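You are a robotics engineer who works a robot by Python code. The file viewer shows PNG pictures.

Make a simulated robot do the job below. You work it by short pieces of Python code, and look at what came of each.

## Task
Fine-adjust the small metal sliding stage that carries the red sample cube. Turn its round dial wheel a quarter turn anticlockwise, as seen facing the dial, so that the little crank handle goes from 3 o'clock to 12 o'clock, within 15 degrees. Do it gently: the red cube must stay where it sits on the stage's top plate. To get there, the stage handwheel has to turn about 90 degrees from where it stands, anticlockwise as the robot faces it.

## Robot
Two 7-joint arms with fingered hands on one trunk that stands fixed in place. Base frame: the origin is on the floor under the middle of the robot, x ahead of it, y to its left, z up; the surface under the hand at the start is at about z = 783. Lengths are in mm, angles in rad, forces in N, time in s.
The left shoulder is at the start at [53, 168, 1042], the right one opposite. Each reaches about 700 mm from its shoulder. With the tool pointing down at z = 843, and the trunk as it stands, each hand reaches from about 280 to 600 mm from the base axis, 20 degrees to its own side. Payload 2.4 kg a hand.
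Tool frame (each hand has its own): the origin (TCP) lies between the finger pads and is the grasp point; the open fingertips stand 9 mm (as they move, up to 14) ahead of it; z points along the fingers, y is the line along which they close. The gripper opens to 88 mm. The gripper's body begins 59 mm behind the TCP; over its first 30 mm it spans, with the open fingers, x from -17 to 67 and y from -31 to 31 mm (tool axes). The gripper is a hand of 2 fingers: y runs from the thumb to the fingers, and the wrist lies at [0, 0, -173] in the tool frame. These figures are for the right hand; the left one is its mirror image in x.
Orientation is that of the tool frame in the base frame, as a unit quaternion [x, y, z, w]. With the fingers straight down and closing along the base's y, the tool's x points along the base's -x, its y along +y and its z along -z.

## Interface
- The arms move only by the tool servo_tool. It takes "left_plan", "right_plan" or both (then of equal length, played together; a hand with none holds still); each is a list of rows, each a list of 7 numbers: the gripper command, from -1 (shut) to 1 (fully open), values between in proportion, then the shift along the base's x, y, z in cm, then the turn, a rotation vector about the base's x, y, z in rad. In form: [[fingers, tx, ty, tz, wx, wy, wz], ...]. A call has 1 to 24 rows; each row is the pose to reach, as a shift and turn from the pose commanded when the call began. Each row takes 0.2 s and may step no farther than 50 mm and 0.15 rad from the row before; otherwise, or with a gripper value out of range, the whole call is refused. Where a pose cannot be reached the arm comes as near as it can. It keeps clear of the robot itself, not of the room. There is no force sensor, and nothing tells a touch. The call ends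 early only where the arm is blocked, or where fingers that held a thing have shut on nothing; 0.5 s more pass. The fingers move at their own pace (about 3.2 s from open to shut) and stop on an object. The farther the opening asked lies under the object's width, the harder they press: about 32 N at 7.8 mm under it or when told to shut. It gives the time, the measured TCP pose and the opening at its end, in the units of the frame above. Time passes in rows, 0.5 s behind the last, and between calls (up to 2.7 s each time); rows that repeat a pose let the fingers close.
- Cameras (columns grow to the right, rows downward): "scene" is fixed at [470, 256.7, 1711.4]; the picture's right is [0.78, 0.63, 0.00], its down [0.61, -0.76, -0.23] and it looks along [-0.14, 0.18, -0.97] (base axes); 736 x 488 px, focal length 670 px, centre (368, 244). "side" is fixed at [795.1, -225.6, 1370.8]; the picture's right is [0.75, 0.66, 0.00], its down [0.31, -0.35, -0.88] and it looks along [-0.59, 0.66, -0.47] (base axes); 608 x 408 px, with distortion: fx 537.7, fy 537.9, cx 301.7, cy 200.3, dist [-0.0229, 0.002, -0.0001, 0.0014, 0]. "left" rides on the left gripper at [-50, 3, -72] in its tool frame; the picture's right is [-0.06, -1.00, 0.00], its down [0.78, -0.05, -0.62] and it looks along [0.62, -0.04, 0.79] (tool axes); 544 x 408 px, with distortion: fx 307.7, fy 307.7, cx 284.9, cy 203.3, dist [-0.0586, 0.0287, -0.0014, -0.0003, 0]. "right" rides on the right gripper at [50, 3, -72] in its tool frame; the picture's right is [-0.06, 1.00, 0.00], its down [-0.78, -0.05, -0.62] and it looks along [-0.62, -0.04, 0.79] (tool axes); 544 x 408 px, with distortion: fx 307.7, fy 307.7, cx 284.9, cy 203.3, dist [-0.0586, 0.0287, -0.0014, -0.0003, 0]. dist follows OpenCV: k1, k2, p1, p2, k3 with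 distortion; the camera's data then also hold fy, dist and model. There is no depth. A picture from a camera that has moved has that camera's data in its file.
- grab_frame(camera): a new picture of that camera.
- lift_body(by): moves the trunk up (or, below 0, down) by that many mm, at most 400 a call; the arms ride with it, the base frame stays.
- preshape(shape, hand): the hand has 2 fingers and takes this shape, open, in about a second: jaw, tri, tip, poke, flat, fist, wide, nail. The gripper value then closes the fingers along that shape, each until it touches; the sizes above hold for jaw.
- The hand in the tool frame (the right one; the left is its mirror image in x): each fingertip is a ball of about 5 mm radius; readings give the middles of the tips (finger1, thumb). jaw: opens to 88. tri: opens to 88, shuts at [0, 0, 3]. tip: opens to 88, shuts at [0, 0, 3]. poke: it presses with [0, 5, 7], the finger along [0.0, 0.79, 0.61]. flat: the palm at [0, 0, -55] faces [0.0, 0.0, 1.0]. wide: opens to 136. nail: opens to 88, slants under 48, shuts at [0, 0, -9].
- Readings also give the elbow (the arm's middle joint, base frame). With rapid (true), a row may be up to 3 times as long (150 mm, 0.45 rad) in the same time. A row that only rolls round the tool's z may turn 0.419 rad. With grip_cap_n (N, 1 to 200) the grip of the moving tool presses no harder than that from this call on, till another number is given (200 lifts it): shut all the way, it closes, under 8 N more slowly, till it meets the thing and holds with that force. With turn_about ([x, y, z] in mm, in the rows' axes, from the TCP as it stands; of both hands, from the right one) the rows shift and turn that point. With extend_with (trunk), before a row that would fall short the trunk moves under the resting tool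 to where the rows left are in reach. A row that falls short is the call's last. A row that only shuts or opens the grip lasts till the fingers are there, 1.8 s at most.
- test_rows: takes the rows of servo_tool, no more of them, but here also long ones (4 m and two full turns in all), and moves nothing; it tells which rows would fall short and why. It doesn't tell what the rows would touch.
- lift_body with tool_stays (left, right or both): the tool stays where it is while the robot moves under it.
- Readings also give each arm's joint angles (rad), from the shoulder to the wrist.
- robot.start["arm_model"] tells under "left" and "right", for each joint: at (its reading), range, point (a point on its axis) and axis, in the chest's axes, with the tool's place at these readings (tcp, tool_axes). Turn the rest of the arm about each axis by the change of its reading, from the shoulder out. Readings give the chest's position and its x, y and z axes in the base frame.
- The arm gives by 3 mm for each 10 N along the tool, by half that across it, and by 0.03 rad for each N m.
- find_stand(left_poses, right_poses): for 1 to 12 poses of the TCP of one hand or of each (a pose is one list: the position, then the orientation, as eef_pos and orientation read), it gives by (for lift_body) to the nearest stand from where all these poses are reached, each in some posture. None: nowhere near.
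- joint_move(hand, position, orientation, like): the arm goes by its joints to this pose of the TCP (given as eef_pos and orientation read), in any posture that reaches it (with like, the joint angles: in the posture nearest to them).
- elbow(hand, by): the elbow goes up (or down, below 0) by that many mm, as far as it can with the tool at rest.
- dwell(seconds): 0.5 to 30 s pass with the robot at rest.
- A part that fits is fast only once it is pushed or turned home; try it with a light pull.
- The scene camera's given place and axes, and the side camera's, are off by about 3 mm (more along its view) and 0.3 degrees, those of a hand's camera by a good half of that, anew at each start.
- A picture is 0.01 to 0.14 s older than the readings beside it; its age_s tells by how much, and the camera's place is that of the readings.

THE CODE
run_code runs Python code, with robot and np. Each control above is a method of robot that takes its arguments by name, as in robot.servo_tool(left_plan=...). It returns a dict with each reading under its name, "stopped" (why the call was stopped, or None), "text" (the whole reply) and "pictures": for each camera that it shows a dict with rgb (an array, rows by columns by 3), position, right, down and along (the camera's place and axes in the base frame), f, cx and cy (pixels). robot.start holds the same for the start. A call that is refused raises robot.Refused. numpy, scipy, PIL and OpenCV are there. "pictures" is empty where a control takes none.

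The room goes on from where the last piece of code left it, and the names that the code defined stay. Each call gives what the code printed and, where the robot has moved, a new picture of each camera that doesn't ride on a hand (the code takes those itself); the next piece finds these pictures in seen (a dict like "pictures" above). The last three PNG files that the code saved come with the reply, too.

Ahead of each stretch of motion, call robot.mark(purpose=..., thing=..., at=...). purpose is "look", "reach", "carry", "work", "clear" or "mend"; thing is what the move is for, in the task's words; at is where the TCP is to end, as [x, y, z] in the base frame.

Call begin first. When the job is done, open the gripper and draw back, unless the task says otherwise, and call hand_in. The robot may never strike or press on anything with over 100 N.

Request:
begin()

```text
The code runs in /workdir/runs/start0.
clock: 0.0
left_eef_pos: [254.7, 314.4, 1082.0]
left_orientation: [-0.002, 1.0, 0.0, 0.0]
left_gripper_width: 88.1
left_shape: jaw
left_fingertips: [[0.1, 48.7, 2.6], [-0.4, -49.5, 2.2]]
left_joint angles: [0.368, 1.888, 0.421, 2.011, 2.183, -1.986, 2.176]
left_elbow: [54.6, 423.6, 1139.9]
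right_eef_pos: [358.6, 5.2, 1053.9]
right_orientation: [-0.001, 1.0, 0.0, 0.0]
right_gripper_width: 87.9
right_shape: jaw
right_fingertips: [[-0.1, 48.4, 4.3], [0.2, -48.6, 3.7]]
right_joint angles: [1.939, 0.271, -1.161, 1.649, 1.859, -2.011, -0.08]
right_elbow: [309.3, -213.7, 1114.8]
trunk travel left (down, up): [-273.0, 577.0]
chest position: [35.9, 2.0, 1044.0]
chest axes: [[0.9909, 0.0002, -0.1344], [-0.0004, 1.0, -0.0014], [0.1344, 0.0014, 0.9909]]
at 0 s; pictures: scene, side
```

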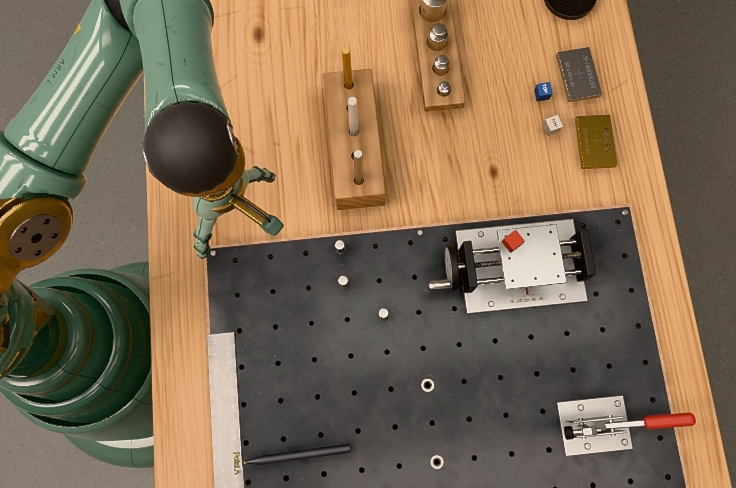

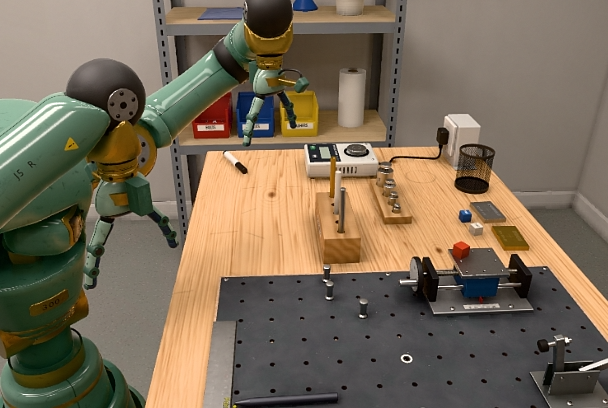

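```python
from PIL import Image
import cv2
print(robot.start.keys())
for k,v in robot.start.items():
    if k not in('pictures','text'): print(k,v)
P=robot.start['pictures']
for c in P:
    print(c,{k:v for k,v in P[c].items() if k!='rgb'})
def crop(rgb,box,s,name):
    im=Image.fromarray(rgb).crop(box); im=im.resize((im.width*s,im.height*s),Image.BICUBIC); im.save(name)
crop(P['scene']['rgb'],(410,200,610,330),6,'a.png')
crop(P['side']['rgb'],(385,225,545,330),7,'b.png')
```

```text
dict_keys(['stopped', 'text', 'clock', 'left_eef_pos', 'left_orientation', 'left_gripper_width', 'left_shape', 'left_fingertips', 'left_joint angles', 'left_elbow', 'right_eef_pos', 'right_orientation', 'right_gripper_width', 'right_shape', 'right_fingertips', 'right_joint angles', 'right_elbow', 'trunk travel left (down, up)', 'chest position', 'chest axes', 'pictures', 'arm_model'])
stopped None
clock 0.0
left_eef_pos [254.7, 314.4, 1082.0]
left_orientation [-0.002, 1.0, 0.0, 0.0]
left_gripper_width 88.1
left_shape jaw
left_fingertips [[0.1, 48.7, 2.6], [-0.4, -49.5, 2.2]]
left_joint angles [0.368, 1.888, 0.421, 2.011, 2.183, -1.986, 2.176]
left_elbow [54.6, 423.6, 1139.9]
right_eef_pos [358.6, 5.2, 1053.9]
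right_orientation [-0.001, 1.0, 0.0, 0.0]
right_gripper_width 87.9
right_shape jaw
right_fingertips [[-0.1, 48.4, 4.3], [0.2, -48.6, 3.7]]
right_joint angles [1.939, 0.271, -1.161, 1.649, 1.859, -2.011, -0.08]
right_elbow [309.3, -213.7, 1114.8]
trunk travel left (down, up) [-273.0, 577.0]
chest position [35.9, 2.0, 1044.0]
chest axes [[0.9909, 0.0002, -0.1344], [-0.0004, 1.0, -0.0014], [0.1344, 0.0014, 0.9909]]
arm_model {'left': {'at': [0.36757, 1.88897, 0.4208, 2.01132, 2.18323, -1.98601, 2.1766], 'range': [[-1.15192, 2.96706], [-0.40143, 2.56563], [-2.56563, 2.56563], [0.03491, 2.51327], [-2.86234, 2.86234], [-2.00713, 2.00713], [-3.00197, 3.00197]], 'point': [[16.7, 102.3, 0.2], [16.7, 166.4, 0.3], [7.5, 243.4, 24.1], [5.5, 419.5, 98.5], [66.2, 400.0, 153.9], [183.4, 311.5, 239.0], [190.9, 311.6, 184.5]], 'axis': [[0.0002, -1.0, -0.0014], [0.9321, -0.0003, 0.3622], [0.1135, -0.9494, -0.293], [0.6947, 0.2866, -0.6597], [-0.6909, 0.5211, -0.5011], [-0.5632, -0.8226, -0.079], [-0.1362, -0.0019, 0.9907]], 'slides': [False, False, False, False, False, False, False], 'tcp': [207.0, 311.9, 67.5], 'tool_axes': [[-0.9907, -0.0009, -0.1362], [-0.0012, 1.0, 0.0018], [0.1362, 0.0019, -0.9907]]}, 'right': {'at': [1.93854, 0.2707, -1.16152, 1.64934, 1.85912, -2.0101, -0.08098], 'range': [[-1.15192, 2.96706], [-0.40143, 2.56563], [-2.56563, 2.56563], [0.03491, 2.51327], [-2.86234, 2.86234], [-2.00713, 2.00713], [-3.00197, 3.00197]], 'point': [[16.7, -105.2, -0.1], [16.7, -169.3, -0.2], [89.6, -191.0, 28.1], [261.9, -217.4, 106.8], [287.8, -150.8, 151.9], [290.1, 2.2, 225.3], [297.6, 2.3, 170.8]], 'axis': [[0.0002, -1.0, -0.0014], [0.3624, 0.0014, -0.932], [0.8981, -0.2678, 0.3488], [-0.4316, -0.3847, 0.8159], [0.0136, 0.9016, 0.4323], [0.9874, -0.0801, 0.1361], [0.1366, 0.0012, -0.9906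]], 'slides': [False, False, False, False, False, False, False], 'tcp': [313.7, 2.4, 53.8], 'tool_axes': [[-0.9906, -0.0008, -0.1366], [-0.001, 1.0, 0.0011], [0.1366, 0.0012, -0.9906]]}}
scene {'position': array([ 470. ,  256.7, 1711.4]), 'right': array([0.7767, 0.6299, 0.    ]), 'down': array([ 0.6133, -0.7562, -0.2282]), 'along': array([-0.1437,  0.1772, -0.9736]), 'f': 670.4, 'cx': 368.0, 'cy': 244.0, 'age_s': 0.027}
right {'position': array([ 306.8,    8.3, 1124.8]), 'right': array([ 0.0619,  0.9981, -0.0019]), 'down': array([ 0.7851, -0.0476,  0.6175]), 'along': array([ 0.6162, -0.0397, -0.7866]), 'f': 307.7, 'cx': 284.9, 'cy': 203.3, 'fy': 307.7, 'dist': array([-0.0586,  0.0287, -0.0014, -0.0003,  0.    ]), 'model': 'radial', 'age_s': 0.054}
left {'position': array([ 304.9,  317.9, 1152.9]), 'right': array([ 6.240e-02, -9.981e-01,  8.000e-04]), 'down': array([-0.7829, -0.0484,  0.6202]), 'along': array([-0.619 , -0.0393, -0.7844]), 'f': 307.7, 'cx': 284.9, 'cy': 203.3, 'fy': 307.7, 'dist': array([-0.0586,  0.0287, -0.0014, -0.0003,  0.    ]), 'model': 'radial', 'age_s': 0.051}
side {'position': array([ 795.1, -225.6, 1370.8]), 'right': array([0.7494, 0.6621, 0.    ]), 'down': array([ 0.3096, -0.3504, -0.8839]), 'along': array([-0.5852,  0.6625, -0.4676]), 'f': 537.7, 'cx': 301.7, 'cy': 200.3, 'fy': 537.9, 'dist': array([-0.0229,  0.002 , -0.0001,  0.0014,  0.    ]), 'model': 'radial', 'age_s': 0.054}
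at 0 s; pictures: a.png, b.png
```

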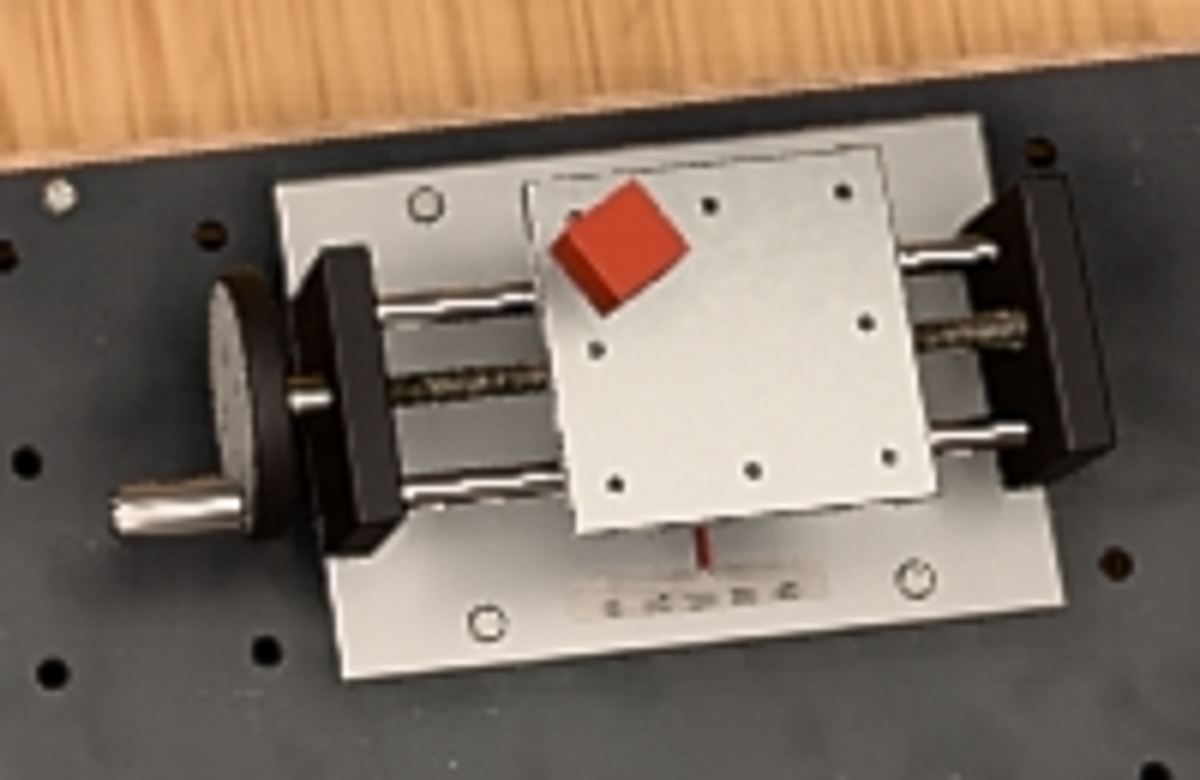

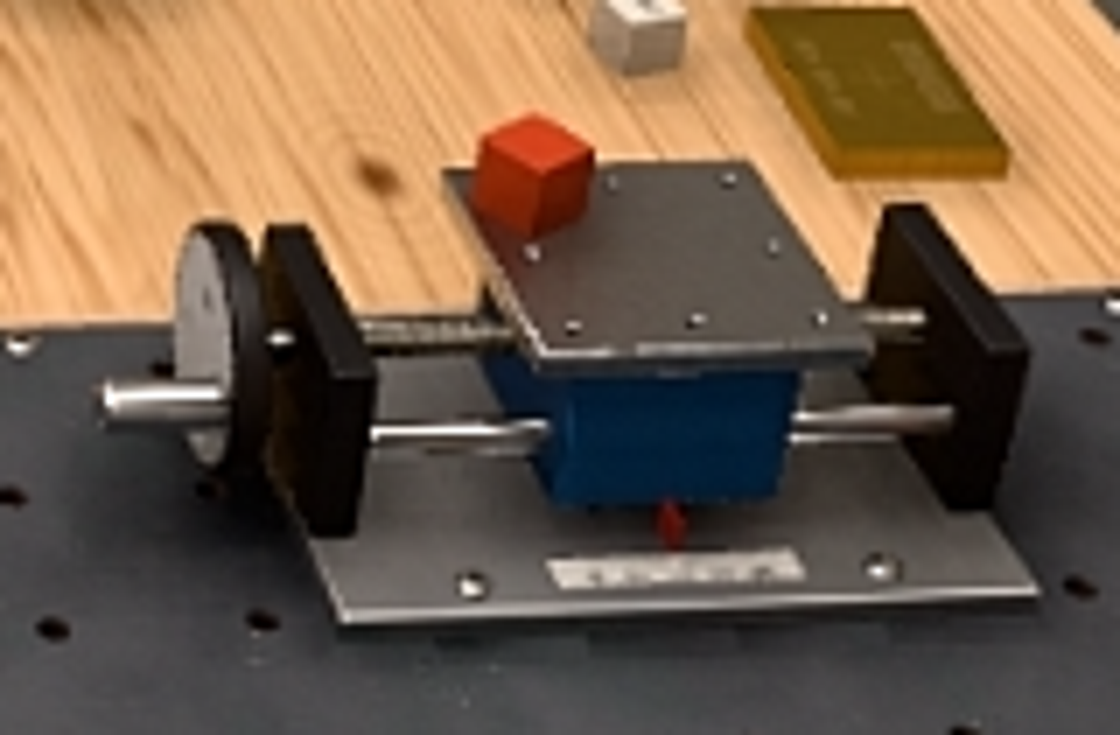

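```python
def ray(c,u,v):
    K=np.array([[c['f'],0,c['cx']],[0,c.get('fy',c['f']),c['cy']],[0,0,1]])
    d=np.array(c.get('dist',np.zeros(5)),float)
    x,y=cv2.undistortPoints(np.array([[[u,v]]],float),K,d)[0,0]
    r=np.array(c['along'])+x*np.array(c['right'])+y*np.array(c['down'])
    return np.array(c['position'],float),r/np.linalg.norm(r)
def proj(c,p):
    p=np.atleast_2d(p)-c['position']
    q=np.stack([p@c['right'],p@c['down'],p@c['along']],1)
    K=np.array([[c['f'],0,c['cx']],[0,c.get('fy',c['f']),c['cy']],[0,0,1]])
    d=np.array(c.get('dist',np.zeros(5)),float)
    return cv2.projectPoints(q,np.zeros(3),np.zeros(3),K,d)[0][:,0]
def tri(*rs):
    A=np.zeros((3,3));b=np.zeros(3)
    for o,d in rs:
        M=np.eye(3)-np.outer(d,d);A+=M;b+=M@o
    p=np.linalg.solve(A,b)
    return p,[np.linalg.norm(np.cross(p-o,d)) for o,d in rs]
def onz(r,z):
    o,d=r;return o+d*(z-o[2])/d[2]
S=P['scene'];D=P['side']
sa=lambda x,y:ray(S,410+x/6-.5,200+y/6-.5)
sb=lambda x,y:ray(D,385+x/7-.5,225+y/7-.5)
pts={'pin tip':((115,512),(103,400)),'pin root':((245,503),(226,400)),
'base FL':((343,680),(340,615)),'base FR':((1066,603),(1038,590)),
'top FL':((577,533),(541,355)),'top FR':((936,494),(872,342)),'top BR':((880,146),(748,162)),'top BL':((527,183),(443,171)),
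'cube top':((628,233),(537,142)),'wheel face':((232,405),(202,350)),'shaft':((310,395),(280,340)),
'blk1 FR':((402,515),(375,372)),'blk2 FR':((1115,445),(1028,347))}
T={}
for k,(a,b) in pts.items():
    p,e=tri(sa(*a),sb(*b));T[k]=p;print(k,p.round(1),np.round(e,1))
for a,b in [('base FL','base FR'),('top FL','top FR'),('pin tip','pin root'),('blk1 FR','blk2 FR')]:
    d=T[b]-T[a];print(a,b,np.linalg.norm(d),np.degrees(np.arctan2(d[1],d[0])))
for n,a,b in [('p1',(339,245),(327,267)),('p2',(343,281),(330,284)),('p3',(383,314),(364,301)),('pencil',(346,49),(333,157)),('white',(352,100),(338,172)),('steel',(358,154),(343,189))]:
    print(n,tri(ray(S,*a),ray(D,*b)))
Image.fromarray(P['right']['rgb']).save('r.png');Image.fromarray(P['left']['rgb']).save('l.png')
```

```text
pin tip [437.7 423.2 836.2] [0.4 0.4]
pin root [458.9 443.1 835.5] [0.2 0.2]
base FL [500.3 432.2 800.2] [0.5 0.5]
base FR [618.5 551.  798.2] [0. 0.]
top FL [518.6 478.1 858. ] [0. 0.]
top FR [573.8 533.8 857.8] [0.3 0.3]
top BR [519.2 589.5 857.1] [0.2 0.2]
top BL [464.1 533.7 857.9] [0. 0.]
cube top [487.5 532.2 877.1] [0.1 0.1]
wheel face [443.1 459.1 833.8] [0.3 0.3]
shaft [456.  471.8 836.1] [0.5 0.5]
blk1 FR [487.3 459.9 848.1] [0.1 0.1]
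blk2 FR [598.7 570.1 848.6] [0.1 0.1]
base FL base FR 167.6555394614156 45.15481125311024
top FL top FR 78.41286159769273 45.245115946848685
pin tip pin root 29.10525600729861 43.17781542020594
blk1 FR blk2 FR 156.73661060947342 44.669155976477526
p1 (array([308.86481709, 392.55080261, 822.03935803]), [np.float64(0.08468934081420491), np.float64(0.08468934081410798)])
p2 (array([344.43219914, 357.39020069, 822.13312906]), [np.float64(0.48382050577856633), np.float64(0.4838205057783578)])
p3 (array([414.50807775, 356.67637714, 823.44379184]), [np.float64(0.053023006930538005), np.float64(0.053023006930444996)])
pencil (array([171.26633016, 578.93153031, 933.66175811]), [np.float64(0.9207079318807649), np.float64(0.9207079318808555)])
white (array([221.99878049, 529.93316094, 932.46185038]), [np.float64(0.40798069482016774), np.float64(0.4079806948202687)])
steel (array([273.24550568, 479.14087103, 931.8339254 ]), [np.float64(0.37552876140985986), np.float64(0.3755287614098709)])
at 0 s; pictures: r.png, l.png
```

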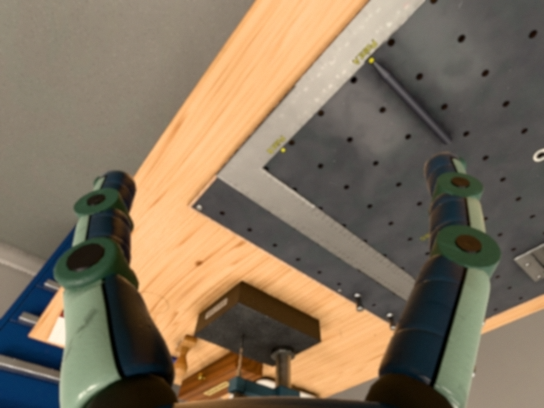

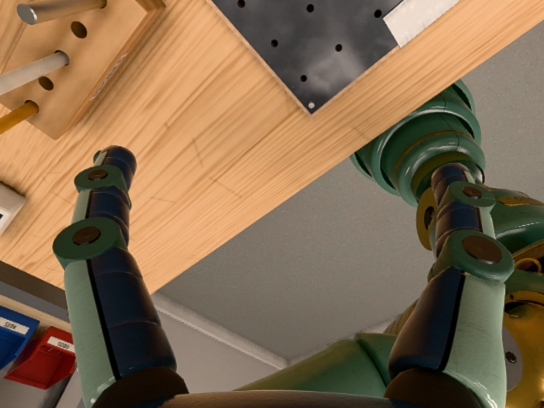

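```python
from scipy.spatial.transform import Rotation as Ro, Slerp
th=np.radians(45.1)
A=np.array([np.cos(th),np.sin(th),0]);Z=np.array([0,0,1.]);Rr=np.cross(A,Z)
C=np.array([443.1,459.0,835.6]);RP=22.4
e=lambda ph:np.cos(np.radians(ph))*Rr+np.sin(np.radians(ph))*Z
def overlay(c,box,s,name,C,ph=0,RP=22.4,RW=29.5,rp=5.6,L=29):
    im=np.array(Image.fromarray(c['rgb']).crop(box).resize(((box[2]-box[0])*s,(box[3]-box[1])*s),Image.BICUBIC))
    for cen,r,col in [(C,RW,(0,255,0)),(C+RP*e(ph),rp,(255,0,255)),(C+RP*e(ph)-L*A,rp,(255,0,255))]:
        q=proj(c,np.array([cen+r*e(t) for t in range(0,360,10)]))
        q=(q+.5-np.array(box[:2]))*s
        cv2.polylines(im,[q.round().astype(np.int32)],True,col,1)
    Image.fromarray(im).save(name)
overlay(S,(420,235,490,305),12,'a.png',C);overlay(D,(392,245,452,305),14,'b.png',C)
def Rtool(al,ph):
    al=np.radians(al);z=np.cos(al)*A-np.sin(al)*e(ph);x=-(np.sin(al)*A+np.cos(al)*e(ph))
    return Ro.from_matrix(np.stack([x,np.cross(z,x),z],1))
p0=np.array(robot.start['left_eef_pos']);R0=Ro.from_quat(robot.start['left_orientation'])
def row(g,p,R,p0,R0): return [float(g),*((p-p0)/10).tolist(),*(R*R0.inv()).as_rotvec().tolist()]
for al in (45,55,65):
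  for f0,f1 in ((45,100),(60,95),(90,90)):
    Rg=Rtool(al,f0);G=C+RP*e(0)-17*A;pre=G-70*Rg.as_matrix()[:,2]
    rows=[row(0,pre,Rg,p0,R0),row(0,G,Rg,p0,R0)]+[row(0,C+RP*e(90*t)-17*A,Rtool(al,f0+(f1-f0)*t),p0,R0) for t in np.linspace(.2,1,5)]
    r=robot.test_rows(left_plan=rows);print(al,f0,f1,round((Rg*R0.inv()).magnitude(),2),r['text'])
# plate height from holes
print(tri(sa(266,650),sb(262,620)),tri(sa(52,673),sb(52,628)),tri(sa(1116,564),sb(1079,587)))
```

```text
45 45 100 1.13 left hand would fall short: row 6, 7 (row 6: joint 1, 7 at its end (1 is at the shoulder); short by 5.0 mm and 0.209 rad; another posture of the arm reaches the last pose; with extend_with the robot looks for a place from which the rows are in reach)
left fingertips at the last pose, as now bent (base frame): [[397.0, 482.0, 848.0], [465.0, 413.0, 865.0]]
45 60 95 1.06 left hand would fall short: row 4, 5, 6, 7 (row 4: joint 1, 7 at its end (1 is at the shoulder); short by 2.0 mm and 0.07 rad; another posture of the arm reaches the last pose; with extend_with the robot looks for a place from which the rows are in reach)
left fingertips at the last pose, as now bent (base frame): [[396.0, 482.0, 852.0], [466.0, 413.0, 860.0]]
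45 90 90 1.09 every row is in reach
left fingertips at the last pose, as now bent (base frame): [[396.0, 483.0, 856.0], [466.0, 413.0, 856.0]]
55 45 100 1.08 every row is in reach
left fingertips at the last pose, as now bent (base frame): [[396.0, 482.0, 847.0], [465.0, 413.0, 864.0]]
55 60 95 0.98 every row is in reach
left fingertips at the last pose, as now bent (base frame): [[396.0, 482.0, 851.0], [465.0, 412.0, 860.0]]
55 90 90 0.98 every row is in reach
left fingertips at the last pose, as now bent (base frame): [[396.0, 482.0, 856.0], [465.0, 412.0, 856.0]]
65 45 100 1.05 every row is in reach
left fingertips at the last pose, as now bent (base frame): [[396.0, 481.0, 847.0], [465.0, 412.0, 864.0]]
65 60 95 0.93 every row is in reach
left fingertips at the last pose, as now bent (base frame): [[396.0, 482.0, 851.0], [465.0, 412.0, 860.0]]
65 90 90 0.89 every row is in reach
left fingertips at the last pose, as now bent (base frame): [[395.0, 482.0, 855.0], [465.0, 412.0, 855.0]]
(array([482.78868762, 428.28713211, 791.52029617]), [np.float64(0.32514734863688505), np.float64(0.3251473486371479)]) (array([447.6216695 , 392.9200385 , 791.85049874]), [np.float64(0.6327044375960171), np.float64(0.6327044375959727)]) (array([623.40210099, 568.00274727, 791.31122922]), [np.float64(0.023952891605225093), np.float64(0.023952891605562028)])
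at 0 s; pictures: scene, side, a.png, b.png
```

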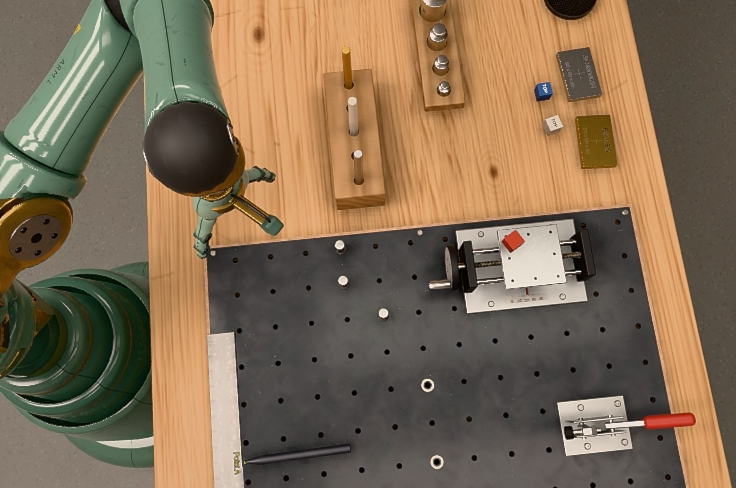

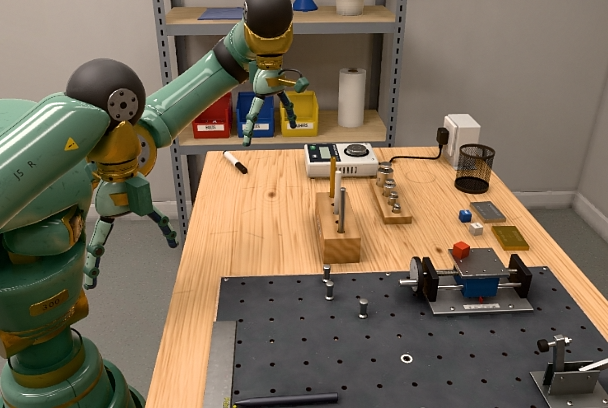

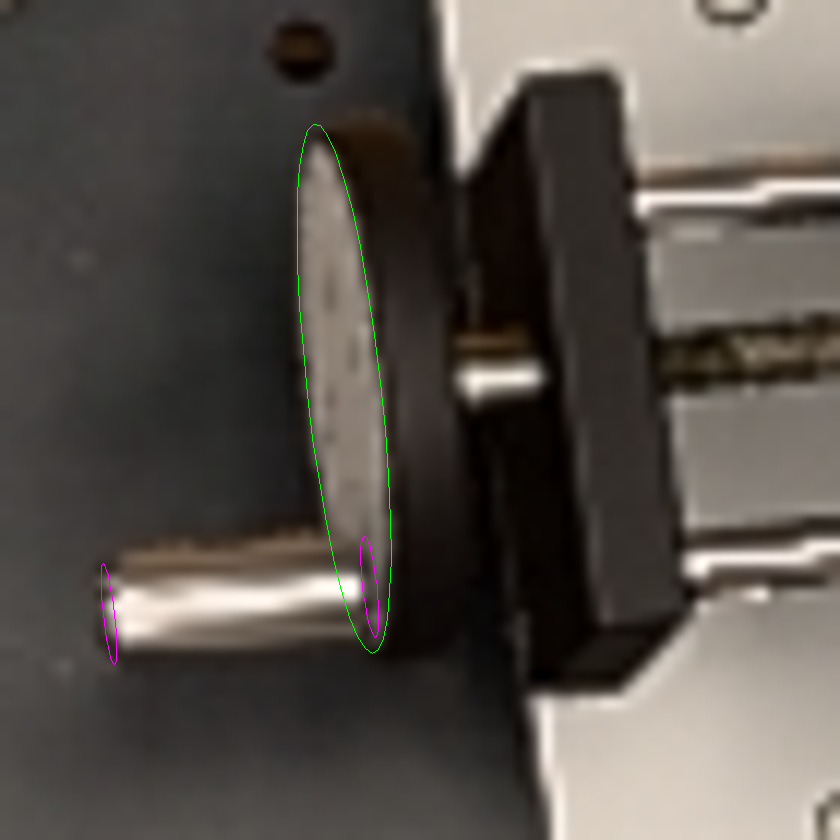

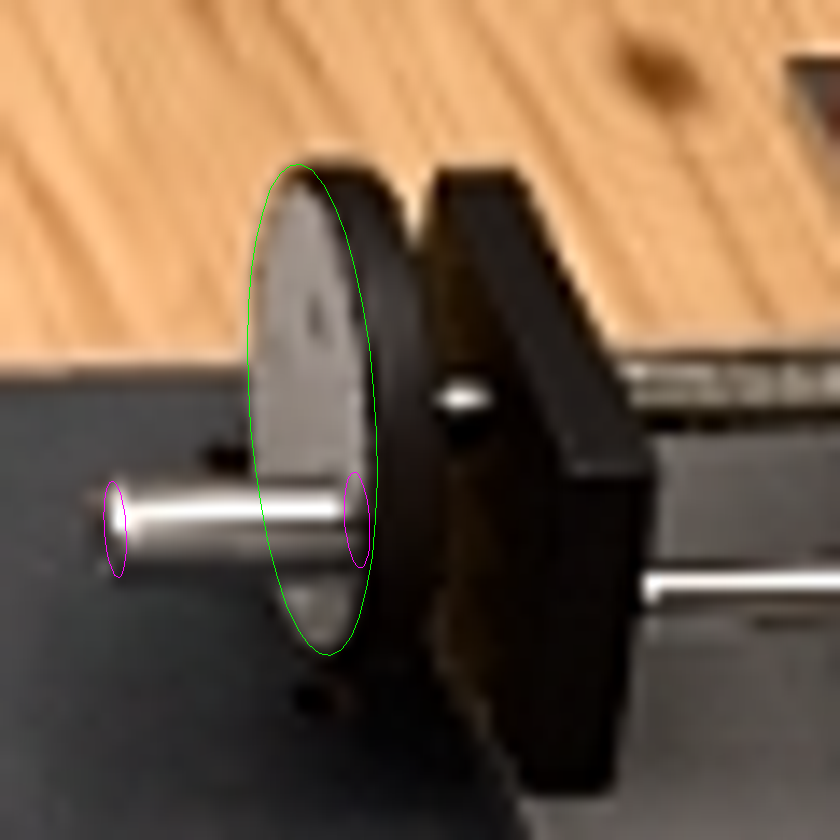

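```python
from scipy.optimize import least_squares
RP=21.4
M=robot.start['arm_model']['left']
cp=np.array(robot.start['chest position']);cR=np.array(robot.start['chest axes']).T
def fk(q,cp=cp,cR=cR):
    R=np.eye(3);t=np.zeros(3);pts=[]
    for i in range(7):
        p=np.array(M['point'][i]);ax=np.array(M['axis'][i])
        pts.append(cp+cR@(R@p+t))
        Ri=Ro.from_rotvec(ax/np.linalg.norm(ax)*(q[i]-M['at'][i])).as_matrix()
        t=t+R@(p-Ri@p);R=R@Ri
    return cp+cR@(R@np.array(M['tcp'])+t),Ro.from_matrix(cR@R@np.array(M['tool_axes']).T),np.array(pts)
q0=np.array(robot.start['left_joint angles']);print(fk(q0)[0],fk(q0)[1].as_quat(),fk(q0)[2].round())
lo,hi=np.array(M['range']).T
```

```text
[ 250.03326787  314.08167935 1082.65423175] [-3.81894010e-04  9.99999029e-01 -2.05022399e-04  1.32426799e-03] [[  52.  104. 1042.]
 [  52.  168. 1042.]
 [  46.  245. 1066.]
 [  54.  422. 1140.]
 [ 122.  402. 1187.]
 [ 250.  314. 1256.]
 [ 250.  314. 1201.]]
at 0 s; pictures: none, as the robot has not moved
```

```python
def ik(p,R,qs,fix=None,w=0.3):
    def f(q):
        a,b,_=fk(q);r=[*(a-p),*(300*(b*R.inv()).as_rotvec()),*(w*(q-qs))]
        if fix is not None:r.append(100*(q[0]-fix))
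        return r
    s=least_squares(f,qs);return s.x,np.linalg.norm(s.fun[:6])
rods=np.array([[171,579,934],[222,530,932],[273,479,932.]])
def segd(p,a,b):
    t=np.clip((p-a)@(b-a)/((b-a)@(b-a)),0,1);return np.linalg.norm(p-a-t*(b-a))
flip=Ro.from_rotvec([0,0,np.pi])
for al,f0,f1,fl in [(55,45,95,0),(65,45,95,0),(75,45,95,0),(65,90,90,0),(75,50,90,1),(85,50,90,1)]:
    print('--',al,f0,f1,fl)
    F=flip if fl else Ro.identity()
    q=q0.copy();G=C+RP*e(0)-17*A;Rg=Rtool(al,f0)*F
    sl=Slerp([0,1],Ro.concatenate([R0,Rg]))
    for t in np.linspace(.1,1,10): q,er=ik(p0+(G-p0)*t,sl(t),q)
    for nm,p,R in [('start',G,Rg),('end',C+RP*Z-17*A,Rtool(al,f1)*F)]:
        q,er=ik(p,R,q)
        for fx in (None,0.4,0,-.4,-.8):
            qq,er=ik(p,R,q,fx);pt=fk(qq)[2]
            print(nm,fx,qq.round(2),round(er,1),'elbow',pt[3].round(),'marg',np.minimum(qq-lo,hi-qq).min().round(2),'rod',round(min(segd(r,pt[3],pt[5]) for r in rods)))
```

```text
-- 55 45 95 0
start None [-1.04  2.48  0.38  1.44  1.27 -1.33  2.92] 0.0 elbow [ 265.  326. 1104.] marg 0.08 rod 207
start 0.4 [-0.73  2.63 -0.    1.71  1.42 -1.06  3.01] 53.3 elbow [ 249.  301. 1175.] marg -0.06 rod 225
start 0 [-0.8   2.68 -0.    1.64  1.47 -1.04  3.01] 37.2 elbow [ 263.  289. 1163.] marg -0.11 rod 231
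start -0.4 [-0.87  2.72 -0.    1.56  1.51 -1.03  3.  ] 21.8 elbow [ 275.  280. 1151.] marg -0.15 rod 235
start -0.8 [-0.94  2.75  0.    1.48  1.56 -1.03  2.98] 6.7 elbow [ 285.  272. 1136.] marg -0.18 rod 239
end None [-0.69  1.76  0.55  1.77  1.04 -0.99  2.96] 0.0 elbow [ 116.  431. 1069.] marg 0.04 rod 119
end 0.4 [ 0.4   1.07 -0.01  1.77  0.68 -1.49  2.51] 0.0 elbow [113. 405. 924.] marg 0.49 rod 94
end 0 [ 0.09  1.42  0.    1.86  0.89 -1.19  2.76] 24.6 elbow [  78.  436. 1000.] marg 0.24 rod 101
end -0.4 [-0.42  2.07  0.    1.77  1.16 -0.68  3.17] 1.3 elbow [ 143.  406. 1138.] marg -0.17 rod 134
end -0.8 [-0.8   1.73  0.69  1.77  1.02 -1.02  2.94] 0.0 elbow [ 114.  432. 1061.] marg 0.06 rod 117
-- 65 45 95 0
start None [-1.08  2.53  0.39  1.27  1.5  -1.35  2.75] 0.0 elbow [ 274.  315. 1098.] marg 0.04 rod 215
start 0.4 [-0.76  2.66 -0.    1.6   1.67 -1.07  2.83] 55.0 elbow [ 255.  294. 1171.] marg -0.09 rod 233
start 0 [-0.83  2.7  -0.    1.52  1.73 -1.07  2.81] 39.4 elbow [ 268.  284. 1159.] marg -0.13 rod 238
start -0.4 [-0.9   2.73 -0.    1.43  1.78 -1.07  2.78] 24.2 elbow [ 280.  276. 1145.] marg -0.17 rod 241
start -0.8 [-0.98  2.76 -0.    1.33  1.83 -1.08  2.74] 8.8 elbow [ 289.  269. 1129.] marg -0.19 rod 244
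end None [-0.69  1.83  0.54  1.63  1.36 -0.99  2.74] 0.0 elbow [ 129.  426. 1082.] marg 0.26 rod 125
end 0.4 [ 0.49  1.04  0.    1.67  0.8  -1.61  2.4 ] 7.6 elbow [126. 402. 924.] marg 0.4 rod 87
end 0 [-0.22  1.89 -0.    1.75  1.41 -0.85  2.78] 27.9 elbow [ 107.  425. 1111.] marg 0.22 rod 127
end -0.4 [-0.44  2.13  0.    1.65  1.63 -0.65  2.78] 3.3 elbow [ 154.  397. 1147.] marg 0.22 rod 141
end -0.8 [-0.8   1.79  0.7   1.63  1.32 -1.04  2.73] 0.0 elbow [ 127.  428. 1071.] marg 0.27 rod 121
-- 75 45 95 0
start None [-1.15  2.58  0.41  1.04  1.72 -1.42  2.57] 0.0 elbow [ 284.  304. 1084.] marg -0.01 rod 218
start 0.4 [-0.8   2.67 -0.    1.47  1.9  -1.14  2.67] 58.7 elbow [ 262.  290. 1165.] marg -0.11 rod 238
start 0 [-0.87  2.71 -0.    1.38  1.95 -1.14  2.64] 43.5 elbow [ 274.  282. 1151.] marg -0.14 rod 241
start -0.4 [-0.95  2.74 -0.    1.28  2.01 -1.16  2.6 ] 28.4 elbow [ 284.  275. 1135.] marg -0.17 rod 244
start -0.8 [-1.03  2.76 -0.    1.16  2.06 -1.18  2.54] 12.8 elbow [ 294.  268. 1116.] marg -0.2 rod 245
end None [-0.75  1.91  0.58  1.46  1.66 -1.04  2.52] 0.0 elbow [ 147.  418. 1090.] marg 0.4 rod 132
end 0.4 [ 0.59  1.    0.    1.55  0.87 -1.74  2.31] 15.4 elbow [142. 396. 923.] marg 0.26 rod 80
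end 0 [-0.32  2.03 -0.    1.62  1.82 -0.82  2.53] 29.7 elbow [ 130.  411. 1138.] marg 0.48 rod 139
end -0.4 [-0.5   2.19 -0.    1.5   2.07 -0.72  2.41] 7.3 elbow [ 168.  388. 1152.] marg 0.37 rod 150
end -0.8 [-0.8   1.89  0.66  1.46  1.63 -1.07  2.52] 0.0 elbow [ 146.  420. 1084.] marg 0.35 rod 129
-- 65 90 90 0
start None [-0.74  2.07  0.37  1.58  1.44 -0.85  2.86] 0.0 elbow [ 174.  401. 1111.] marg 0.14 rod 144
start 0.4 [ 0.56  0.84  0.    1.63  0.54 -1.71  2.31] 10.5 elbow [152. 371. 890.] marg 0.29 rod 104
start 0 [-0.46  2.16 -0.    1.72  1.51 -0.68  2.91] 31.9 elbow [ 159.  392. 1153.] marg 0.09 rod 149
start -0.4 [-0.59  2.29 -0.    1.63  1.65 -0.59  2.89] 11.1 elbow [ 191.  371. 1158.] marg 0.11 rod 158
start -0.8 [-0.8   2.01  0.5   1.58  1.38 -0.92  2.85] 0.0 elbow [ 169.  408. 1098.] marg 0.15 rod 139
end None [-0.59  1.98  0.33  1.62  1.43 -0.93  2.78] 0.0 elbow [ 149.  413. 1111.] marg 0.22 rod 141
end 0.4 [ 0.53  0.98  0.    1.67  0.68 -1.71  2.34] 10.2 elbow [137. 392. 913.] marg 0.3 rod 92
end 0 [-0.3   2.01 -0.    1.74  1.45 -0.83  2.81] 28.2 elbow [ 126.  413. 1135.] marg 0.19 rod 141
end -0.4 [-0.48  2.2  -0.    1.64  1.63 -0.69  2.8 ] 5.3 elbow [ 166.  388. 1156.] marg 0.2 rod 152
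end -0.8 [-0.8   1.85  0.67  1.62  1.31 -1.09  2.75] 0.0 elbow [ 139.  423. 1079.] marg 0.26 rod 130
-- 75 50 90 1
start None [-1.13  2.48  0.52  1.1   1.63 -1.43 -0.55] 0.0 elbow [ 271.  323. 1086.] marg 0.02 rod 205
start 0.4 [-0.75  2.63 -0.    1.5   1.9  -1.08 -0.47] 57.1 elbow [ 253.  300. 1170.] marg -0.07 rod 231
start 0 [-0.83  2.67 -0.    1.41  1.96 -1.08 -0.5 ] 41.6 elbow [ 266.  291. 1157.] marg -0.11 rod 235
start -0.4 [-0.91  2.7  -0.    1.31  2.02 -1.1  -0.54] 26.2 elbow [ 278.  283. 1142.] marg -0.14 rod 238
start -0.8 [-0.99  2.73 -0.    1.19  2.08 -1.12 -0.6 ] 10.5 elbow [ 288.  276. 1124.] marg -0.17 rod 240
end None [-0.83  1.94  0.66  1.45  1.6  -1.12 -0.59] 0.0 elbow [ 157.  415. 1089.] marg 0.33 rod 137
end 0.4 [ 0.63  0.94  0.    1.55  0.74 -1.84 -0.88] 17.2 elbow [154. 386. 915.] marg 0.17 rod 87
end 0 [-0.38  2.12 -0.    1.61  1.84 -0.83 -0.59] 30.0 elbow [ 146.  399. 1151.] marg 0.45 rod 151
end -0.4 [-0.53  2.25 -0.    1.5   2.04 -0.76 -0.69] 8.9 elbow [ 179.  379. 1158.] marg 0.32 rod 160
end -0.8 [-0.8   1.95  0.62  1.45  1.62 -1.11 -0.6 ] 0.0 elbow [ 158.  414. 1092.] marg 0.35 rod 139
-- 85 50 90 1
start None [-1.25  2.54  0.58  0.82  1.79 -1.55 -0.74] 0.0 elbow [ 284.  309. 1063.] marg -0.1 rod 206
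start 0.4 [-0.8   2.64 -0.    1.37  2.1  -1.18 -0.61] 62.6 elbow [ 259.  298. 1161.] marg -0.08 rod 233
start 0 [-0.88  2.68 -0.    1.27  2.16 -1.19 -0.66] 47.5 elbow [ 272.  290. 1146.] marg -0.11 rod 236
start -0.4 [-0.97  2.7  -0.    1.16  2.22 -1.22 -0.71] 32.4 elbow [ 283.  283. 1129.] marg -0.14 rod 237
start -0.8 [-1.06  2.73 -0.    1.01  2.28 -1.27 -0.77] 16.7 elbow [ 293.  277. 1108.] marg -0.16 rod 238
end None [-0.94  2.01  0.75  1.24  1.83 -1.24 -0.79] 0.0 elbow [ 178.  405. 1087.] marg 0.21 rod 141
end 0.4 [ 0.74  0.89  0.    1.41  0.75 -1.96 -0.95] 24.1 elbow [172. 378. 917.] marg 0.05 rod 84
end 0 [-0.47  2.2  -0.    1.47  2.18 -0.91 -0.84] 34.5 elbow [ 165.  387. 1157.] marg 0.37 rod 160
end -0.4 [-0.61  2.3  -0.    1.34  2.36 -0.9  -0.95] 14.4 elbow [ 194.  370. 1155.] marg 0.27 rod 167
end -0.8 [-0.8   2.11  0.45  1.24  2.02 -1.12 -0.83] 0.0 elbow [ 187.  394. 1111.] marg 0.35 rod 153
at 0 s; pictures: none, as the robot has not moved
```

```python
for al,f0,f1 in [(68,60,100),(68,70,105),(72,70,105),(72,75,110)]:
    print('--',al,f0,f1)
    q=q0.copy();G=C+RP*e(0)-17*A;Rg=Rtool(al,f0);pre=G-55*Rg.as_matrix()[:,2]
    sl=Slerp([0,1],Ro.concatenate([R0,Rg]))
    for t in np.linspace(.1,1,10): q,er=ik(p0+(pre-p0)*t,sl(t),q)
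    for nm,p,R in [('pre',pre,Rg),('start',G,Rg),('mid',C+RP*e(45)-17*A,Rtool(al,(f0+f1)/2)),('end',C+RP*Z-17*A,Rtool(al,f1))]:
        q,er=ik(p,R,q);pt=fk(q)[2]
        print(nm,q.round(2),'elbow',pt[3].round(),'wrist',pt[5].round(),'marg',np.minimum(q-lo,hi-q).min().round(2),'rod',round(min(segd(r,pt[3],pt[5]) for r in rods)))
AL,F0,F1=70,65,100
G=C+RP*e(0)-17*A;Rg=Rtool(AL,F0);zg=Rg.as_matrix()[:,2];pre=G-50*zg
sl=Slerp([0,1],Ro.concatenate([R0,Rg]))
ss=lambda t:t*t*(3-2*t)
gv=lambda w:w/44-1
ctrl=pre-110*zg
N=13;rows=[]
for i in range(1,N+1):
    s=ss(i/N);p=(1-s)**2*p0+2*s*(1-s)*ctrl+s*s*pre
    rows.append(row(gv(88+(36-88)*min(1,i/10)),p,sl(s),p0,R0))
print(np.round(rows,2));print(np.linalg.norm(np.diff(np.array(rows)[:,1:4],axis=0),axis=1).round(1))
print(robot.test_rows(left_plan=rows)['text'])
```

```text
-- 68 60 100
pre [-0.84  2.46  0.41  1.43  1.63 -1.3   2.78] elbow [ 245.  331. 1142.] wrist [ 461.  297. 1019.] marg 0.11 rod 235
start [-0.96  2.41  0.38  1.35  1.58 -1.19  2.76] elbow [ 249.  341. 1115.] wrist [457. 329. 975.] marg 0.15 rod 200
mid [-0.76  2.16  0.4   1.51  1.53 -1.03  2.76] elbow [ 192.  388. 1121.] wrist [ 416.  371. 1009.] marg 0.24 rod 167
end [-0.59  1.83  0.43  1.59  1.51 -0.91  2.65] elbow [ 125.  427. 1086.] wrist [ 366.  421. 1015.] marg 0.35 rod 120
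-- 68 70 105
pre [-0.74  2.33  0.4   1.53  1.6  -1.21  2.8 ] elbow [ 216.  358. 1147.] wrist [ 437.  320. 1034.] marg 0.2 rod 218
start [-0.89  2.31  0.39  1.42  1.56 -1.08  2.78] elbow [ 227.  362. 1119.] wrist [439. 347. 986.] marg 0.22 rod 184
mid [-0.72  2.07  0.4   1.54  1.53 -0.96  2.75] elbow [ 173.  401. 1114.] wrist [ 401.  385. 1011.] marg 0.25 rod 153
end [-0.57  1.77  0.44  1.6   1.53 -0.87  2.62] elbow [ 113.  431. 1075.] wrist [ 356.  430. 1012.] marg 0.39 rod 110
-- 72 70 105
pre [-0.77  2.35  0.41  1.43  1.7  -1.23  2.71] elbow [ 222.  354. 1145.] wrist [ 449.  329. 1039.] marg 0.22 rod 220
start [-0.91  2.33  0.4   1.35  1.67 -1.11  2.69] elbow [ 232.  358. 1117.] wrist [448. 354. 990.] marg 0.24 rod 186
mid [-0.74  2.09  0.42  1.47  1.65 -0.98  2.65] elbow [ 179.  398. 1114.] wrist [ 409.  393. 1015.] marg 0.36 rod 155
end [-0.61  1.8   0.47  1.53  1.67 -0.89  2.51] elbow [ 121.  429. 1080.] wrist [ 363.  439. 1016.] marg 0.49 rod 113
-- 72 75 110
pre [-0.72  2.28  0.4   1.48  1.69 -1.18  2.71] elbow [ 207.  367. 1145.] wrist [ 436.  342. 1045.] marg 0.29 rod 211
start [-0.88  2.27  0.4   1.38  1.67 -1.05  2.69] elbow [ 220.  368. 1118.] wrist [439. 364. 995.] marg 0.28 rod 177
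mid [-0.72  2.03  0.43  1.49  1.66 -0.94  2.63] elbow [ 166.  406. 1109.] wrist [ 399.  403. 1015.] marg 0.38 rod 145
end [-0.6   1.74  0.49  1.54  1.7  -0.86  2.47] elbow [ 110.  433. 1069.] wrist [ 353.  449. 1012.] marg 0.54 rod 102
[[ 8.800e-01  6.600e-01  1.100e-01 -3.700e-01  1.000e-02 -0.000e+00
   1.000e-02]
 [ 7.600e-01  2.440e+00  4.400e-01 -1.400e+00  3.000e-02 -1.000e-02
   4.000e-02]
 [ 6.500e-01  4.980e+00  9.600e-01 -2.950e+00  7.000e-02 -2.000e-02
   9.000e-02]
 [ 5.300e-01  7.910e+00  1.650e+00 -4.890e+00  1.200e-01 -3.000e-02
   1.600e-01]
 [ 4.100e-01  1.086e+01  2.490e+00 -7.090e+00  1.800e-01 -5.000e-02
   2.300e-01]
 [ 2.900e-01  1.355e+01  3.460e+00 -9.420e+00  2.400e-01 -7.000e-02
   3.000e-01]
 [ 1.700e-01  1.578e+01  4.510e+00 -1.177e+01  3.000e-01 -9.000e-02
   3.800e-01]
 [ 5.000e-02  1.744e+01  5.600e+00 -1.402e+01  3.600e-01 -1.000e-01
   4.600e-01]
 [-6.000e-02  1.852e+01  6.660e+00 -1.607e+01  4.200e-01 -1.200e-01
   5.300e-01]
 [-1.800e-01  1.910e+01  7.620e+00 -1.782e+01  4.700e-01 -1.300e-01
   5.900e-01]
 [-1.800e-01  1.933e+01  8.410e+00 -1.918e+01  5.100e-01 -1.400e-01
   6.400e-01]
 [-1.800e-01  1.936e+01  8.940e+00 -2.007e+01  5.300e-01 -1.500e-01
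   6.800e-01]
 [-1.800e-01  1.936e+01  9.130e+00 -2.038e+01  5.400e-01 -1.500e-01
   6.900e-01]]
[2.1 3.  3.6 3.8 3.7 3.4 3.  2.5 2.1 1.6 1.  0.4]
every row is in reach
left fingertips at the last pose, as now bent (base frame): [[415.0, 438.0, 897.0], [478.0, 375.0, 855.0]]
at 0 s; pictures: scene, side
```

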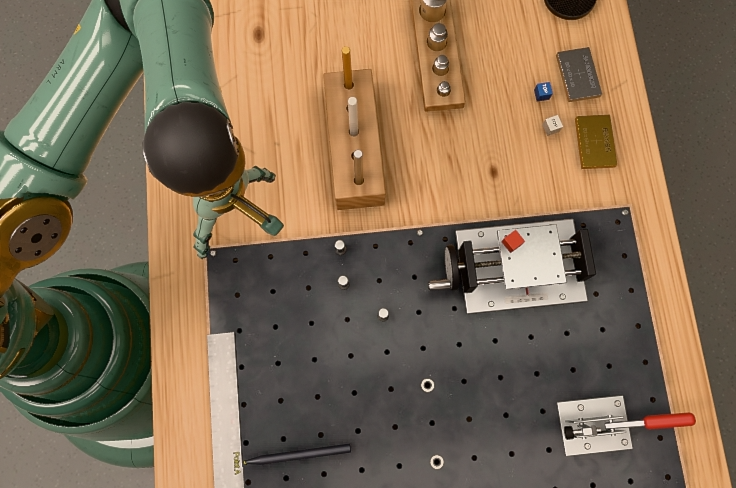

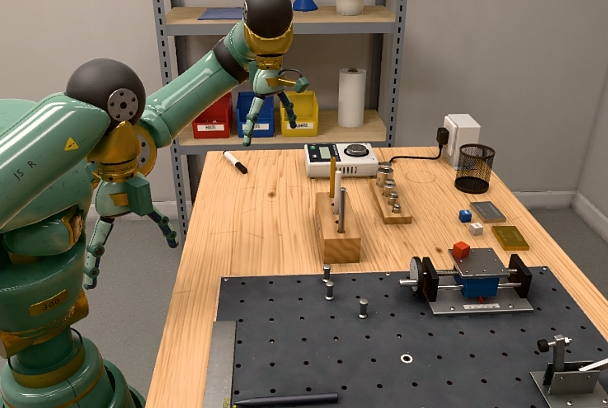

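```python
AL,F0,F1=70,68,102
Rg=Rtool(AL,F0);zg=Rg.as_matrix()[:,2];pre=G-50*zg
sl=Slerp([0,1],Ro.concatenate([R0,Rg]));ctrl=pre-100*zg
rows=[]
for i in range(1,N+1):
    s=ss(i/N);p=(1-s)**2*p0+2*s*(1-s)*ctrl+s*s*pre
    rows.append(row(gv(88+(34-88)*min(1,i/11)),p,sl(s),p0,R0))
robot.mark(purpose='reach',thing='crank handle of the dial wheel',at=G.round(1).tolist())
r=robot.servo_tool(left_plan=rows);print(r['text'])
pc,Rc=pre.copy(),Rg
L1=robot.grab_frame(camera='left')['pictures']['left']
overlay(L1,(0,0,544,408),2,'l.png',C,RP=RP)
```

```text
clock: 3.7
left_eef_pos: [444.2, 406.4, 878.8]
left_orientation: [-0.337, 0.907, 0.237, 0.087]
left_gripper_width: 33.8
left_shape: jaw
left_fingertips: [[0.2, 21.5, 3.1], [0.3, -23.0, 2.3]]
left_joint angles: [-0.744, 2.354, 0.367, 1.504, 1.646, -1.21, 2.768]
left_elbow: [221.0, 353.7, 1147.5]
right_eef_pos: [358.3, 5.1, 1054.3]
right_orientation: [-0.001, 1.0, -0.001, -0.001]
right_gripper_width: 87.9
right_shape: jaw
right_fingertips: [[-0.1, 48.4, 4.3], [0.1, -50.1, 2.7]]
right_joint angles: [1.941, 0.269, -1.161, 1.651, 1.862, -2.012, -0.077]
right_elbow: [309.9, -218.0, 1114.6]
left joints allow a turn about the tool's z of: [5.76, -0.175]
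trunk travel left (down, up): [-273.0, 577.0]
chest position: [36.8, 1.3, 1044.1]
chest axes: [[0.9908, -0.0002, -0.1354], [0.0, 1.0, -0.0012], [0.1354, 0.0012, 0.9908]]
at 4 s; pictures: scene, side, l.png
```

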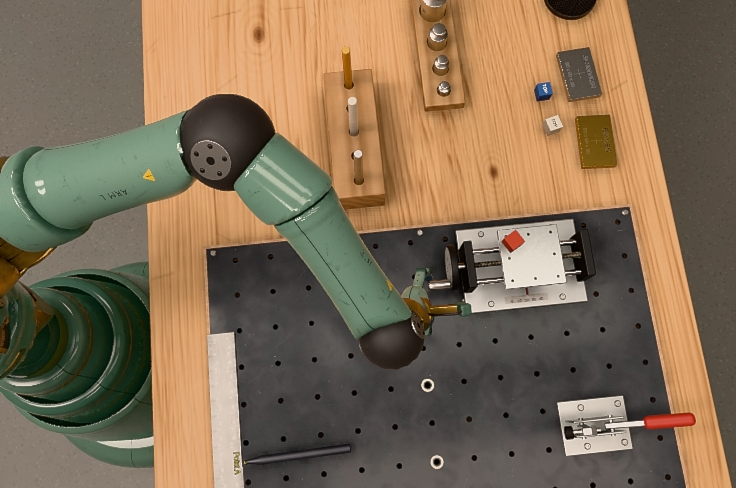

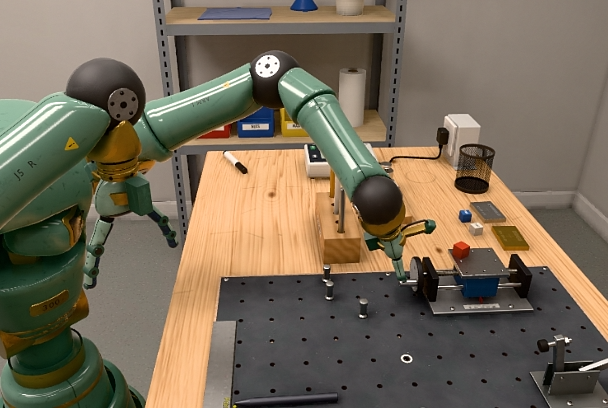

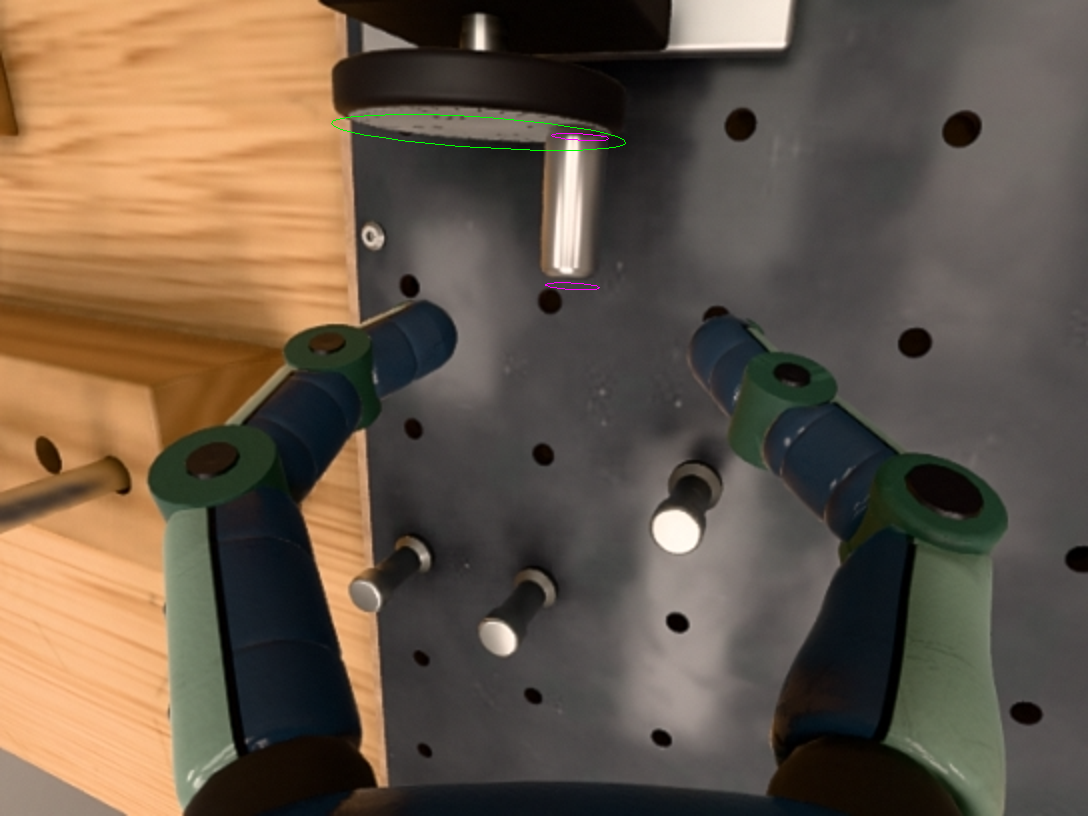

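```python
pm=np.array(r['left_eef_pos']);Rm=Ro.from_quat(r['left_orientation']);print(pm-pc,(Rm*Rc.inv()).as_rotvec())
def onx(c,u,v,x):
    o,d=ray(c,u,v);o=Rm.inv().apply(o-pm);d=Rm.inv().apply(d);return o+d*(x-o[0])/d[0]
h=lambda x,y:(x/2-.5,y/2-.5)
for n,px,x in [('tipL',(425,333),0),('tipR',(721,348),0),('jL',(326,343),-7),('jR',(792,374),-7),('j1L',(212,459),-8.5),('j1R',(944,491),-8.5)]:
    print(n,onx(L1,*h(*px),x).round(1))
tips=pm+Rm.apply(np.array(r['left_fingertips']))
print((proj(L1,tips)+.5)*2)
print('pin tip',tri(ray(L1,*h(567,275)),ray(S,420+108/12-.5,235+600/12-.5),ray(D,392+108/14-.5,245+527/14-.5)))
print('pin tip hand+side',tri(ray(L1,*h(567,275)),ray(D,392+108/14-.5,245+527/14-.5)))
for n,px in [('tip',(567,275)),('root',(576,128)),('wheel',(479,123)),('shaft',(480,33))]:
    p=onz(ray(L1,*h(*px)),C[2]);print(n,p.round(1),((p-C)@A).round(1),((p-C)@Rr).round(1))
print('peg',tri(ray(L1,*h(677,530)),ray(S,383,314),ray(D,364,301)), (proj(L1,np.array([[414.5,356.7,823.4],[344.4,357.4,822.1],[308.9,392.6,822],[482.8,428.3,791.5],[447.6,392.9,791.8]]))+.5)*2)
for nm,c,box,s in [('a.png',seen['scene'],(395,235,495,345),9),('b.png',seen['side'],(360,210,460,310),10)]:
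    im=np.array(Image.fromarray(c['rgb']).crop(box).resize(((box[2]-box[0])*s,(box[3]-box[1])*s),Image.BICUBIC))
    for q in (proj(c,tips)+.5-np.array(box[:2]))*s: cv2.circle(im,tuple(q.round().astype(int)),int(3.5*s),(255,0,255),1)
    Image.fromarray(im).save(nm)
```

```text
[-2.45485526 -0.91537564 -0.36339131] [-0.00252863 -0.00251681 -0.00777983]
tipL [ 0.  22.4 10.2]
tipR [  0.  -23.5  10.6]
jL [-7.  31.6 -4.6]
jR [ -7.  -28.2  -5.9]
j1L [ -8.5  35.  -28. ]
j1R [ -8.5 -37.5 -27.7]
[[421.64652232 360.34182594]
 [727.55830857 380.34236304]]
pin tip (array([437.27932183, 424.95826087, 833.69968878]), [np.float64(1.1929203088892701), np.float64(0.8357785283046247), np.float64(0.7887705987246928)])
pin tip hand+side (array([436.62607281, 426.05766439, 832.6595741 ]), [np.float64(0.7739650589896466), np.float64(0.7739650589897015)])
tip [438.4 425.7 835.6] -26.9 20.2
root [458.8 445.6 835.6] 1.6 20.6
wheel [444.2 461.3 835.6] 2.4 -0.9
shaft [456.  473.1 835.6] 19.1 -0.9
peg (array([413.06135212, 360.2120504 , 818.65903746]), [np.float64(2.7023374219262783), np.float64(3.172053078527375), np.float64(1.636148443622536)]) [[692.6055015  556.70827187]
 [506.39845711 657.61952092]
 [368.49925792 612.89667507]
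 [752.31549113 133.75872667]
 [726.89806795 335.74285459]]
at 4 s; pictures: a.png, b.png
```

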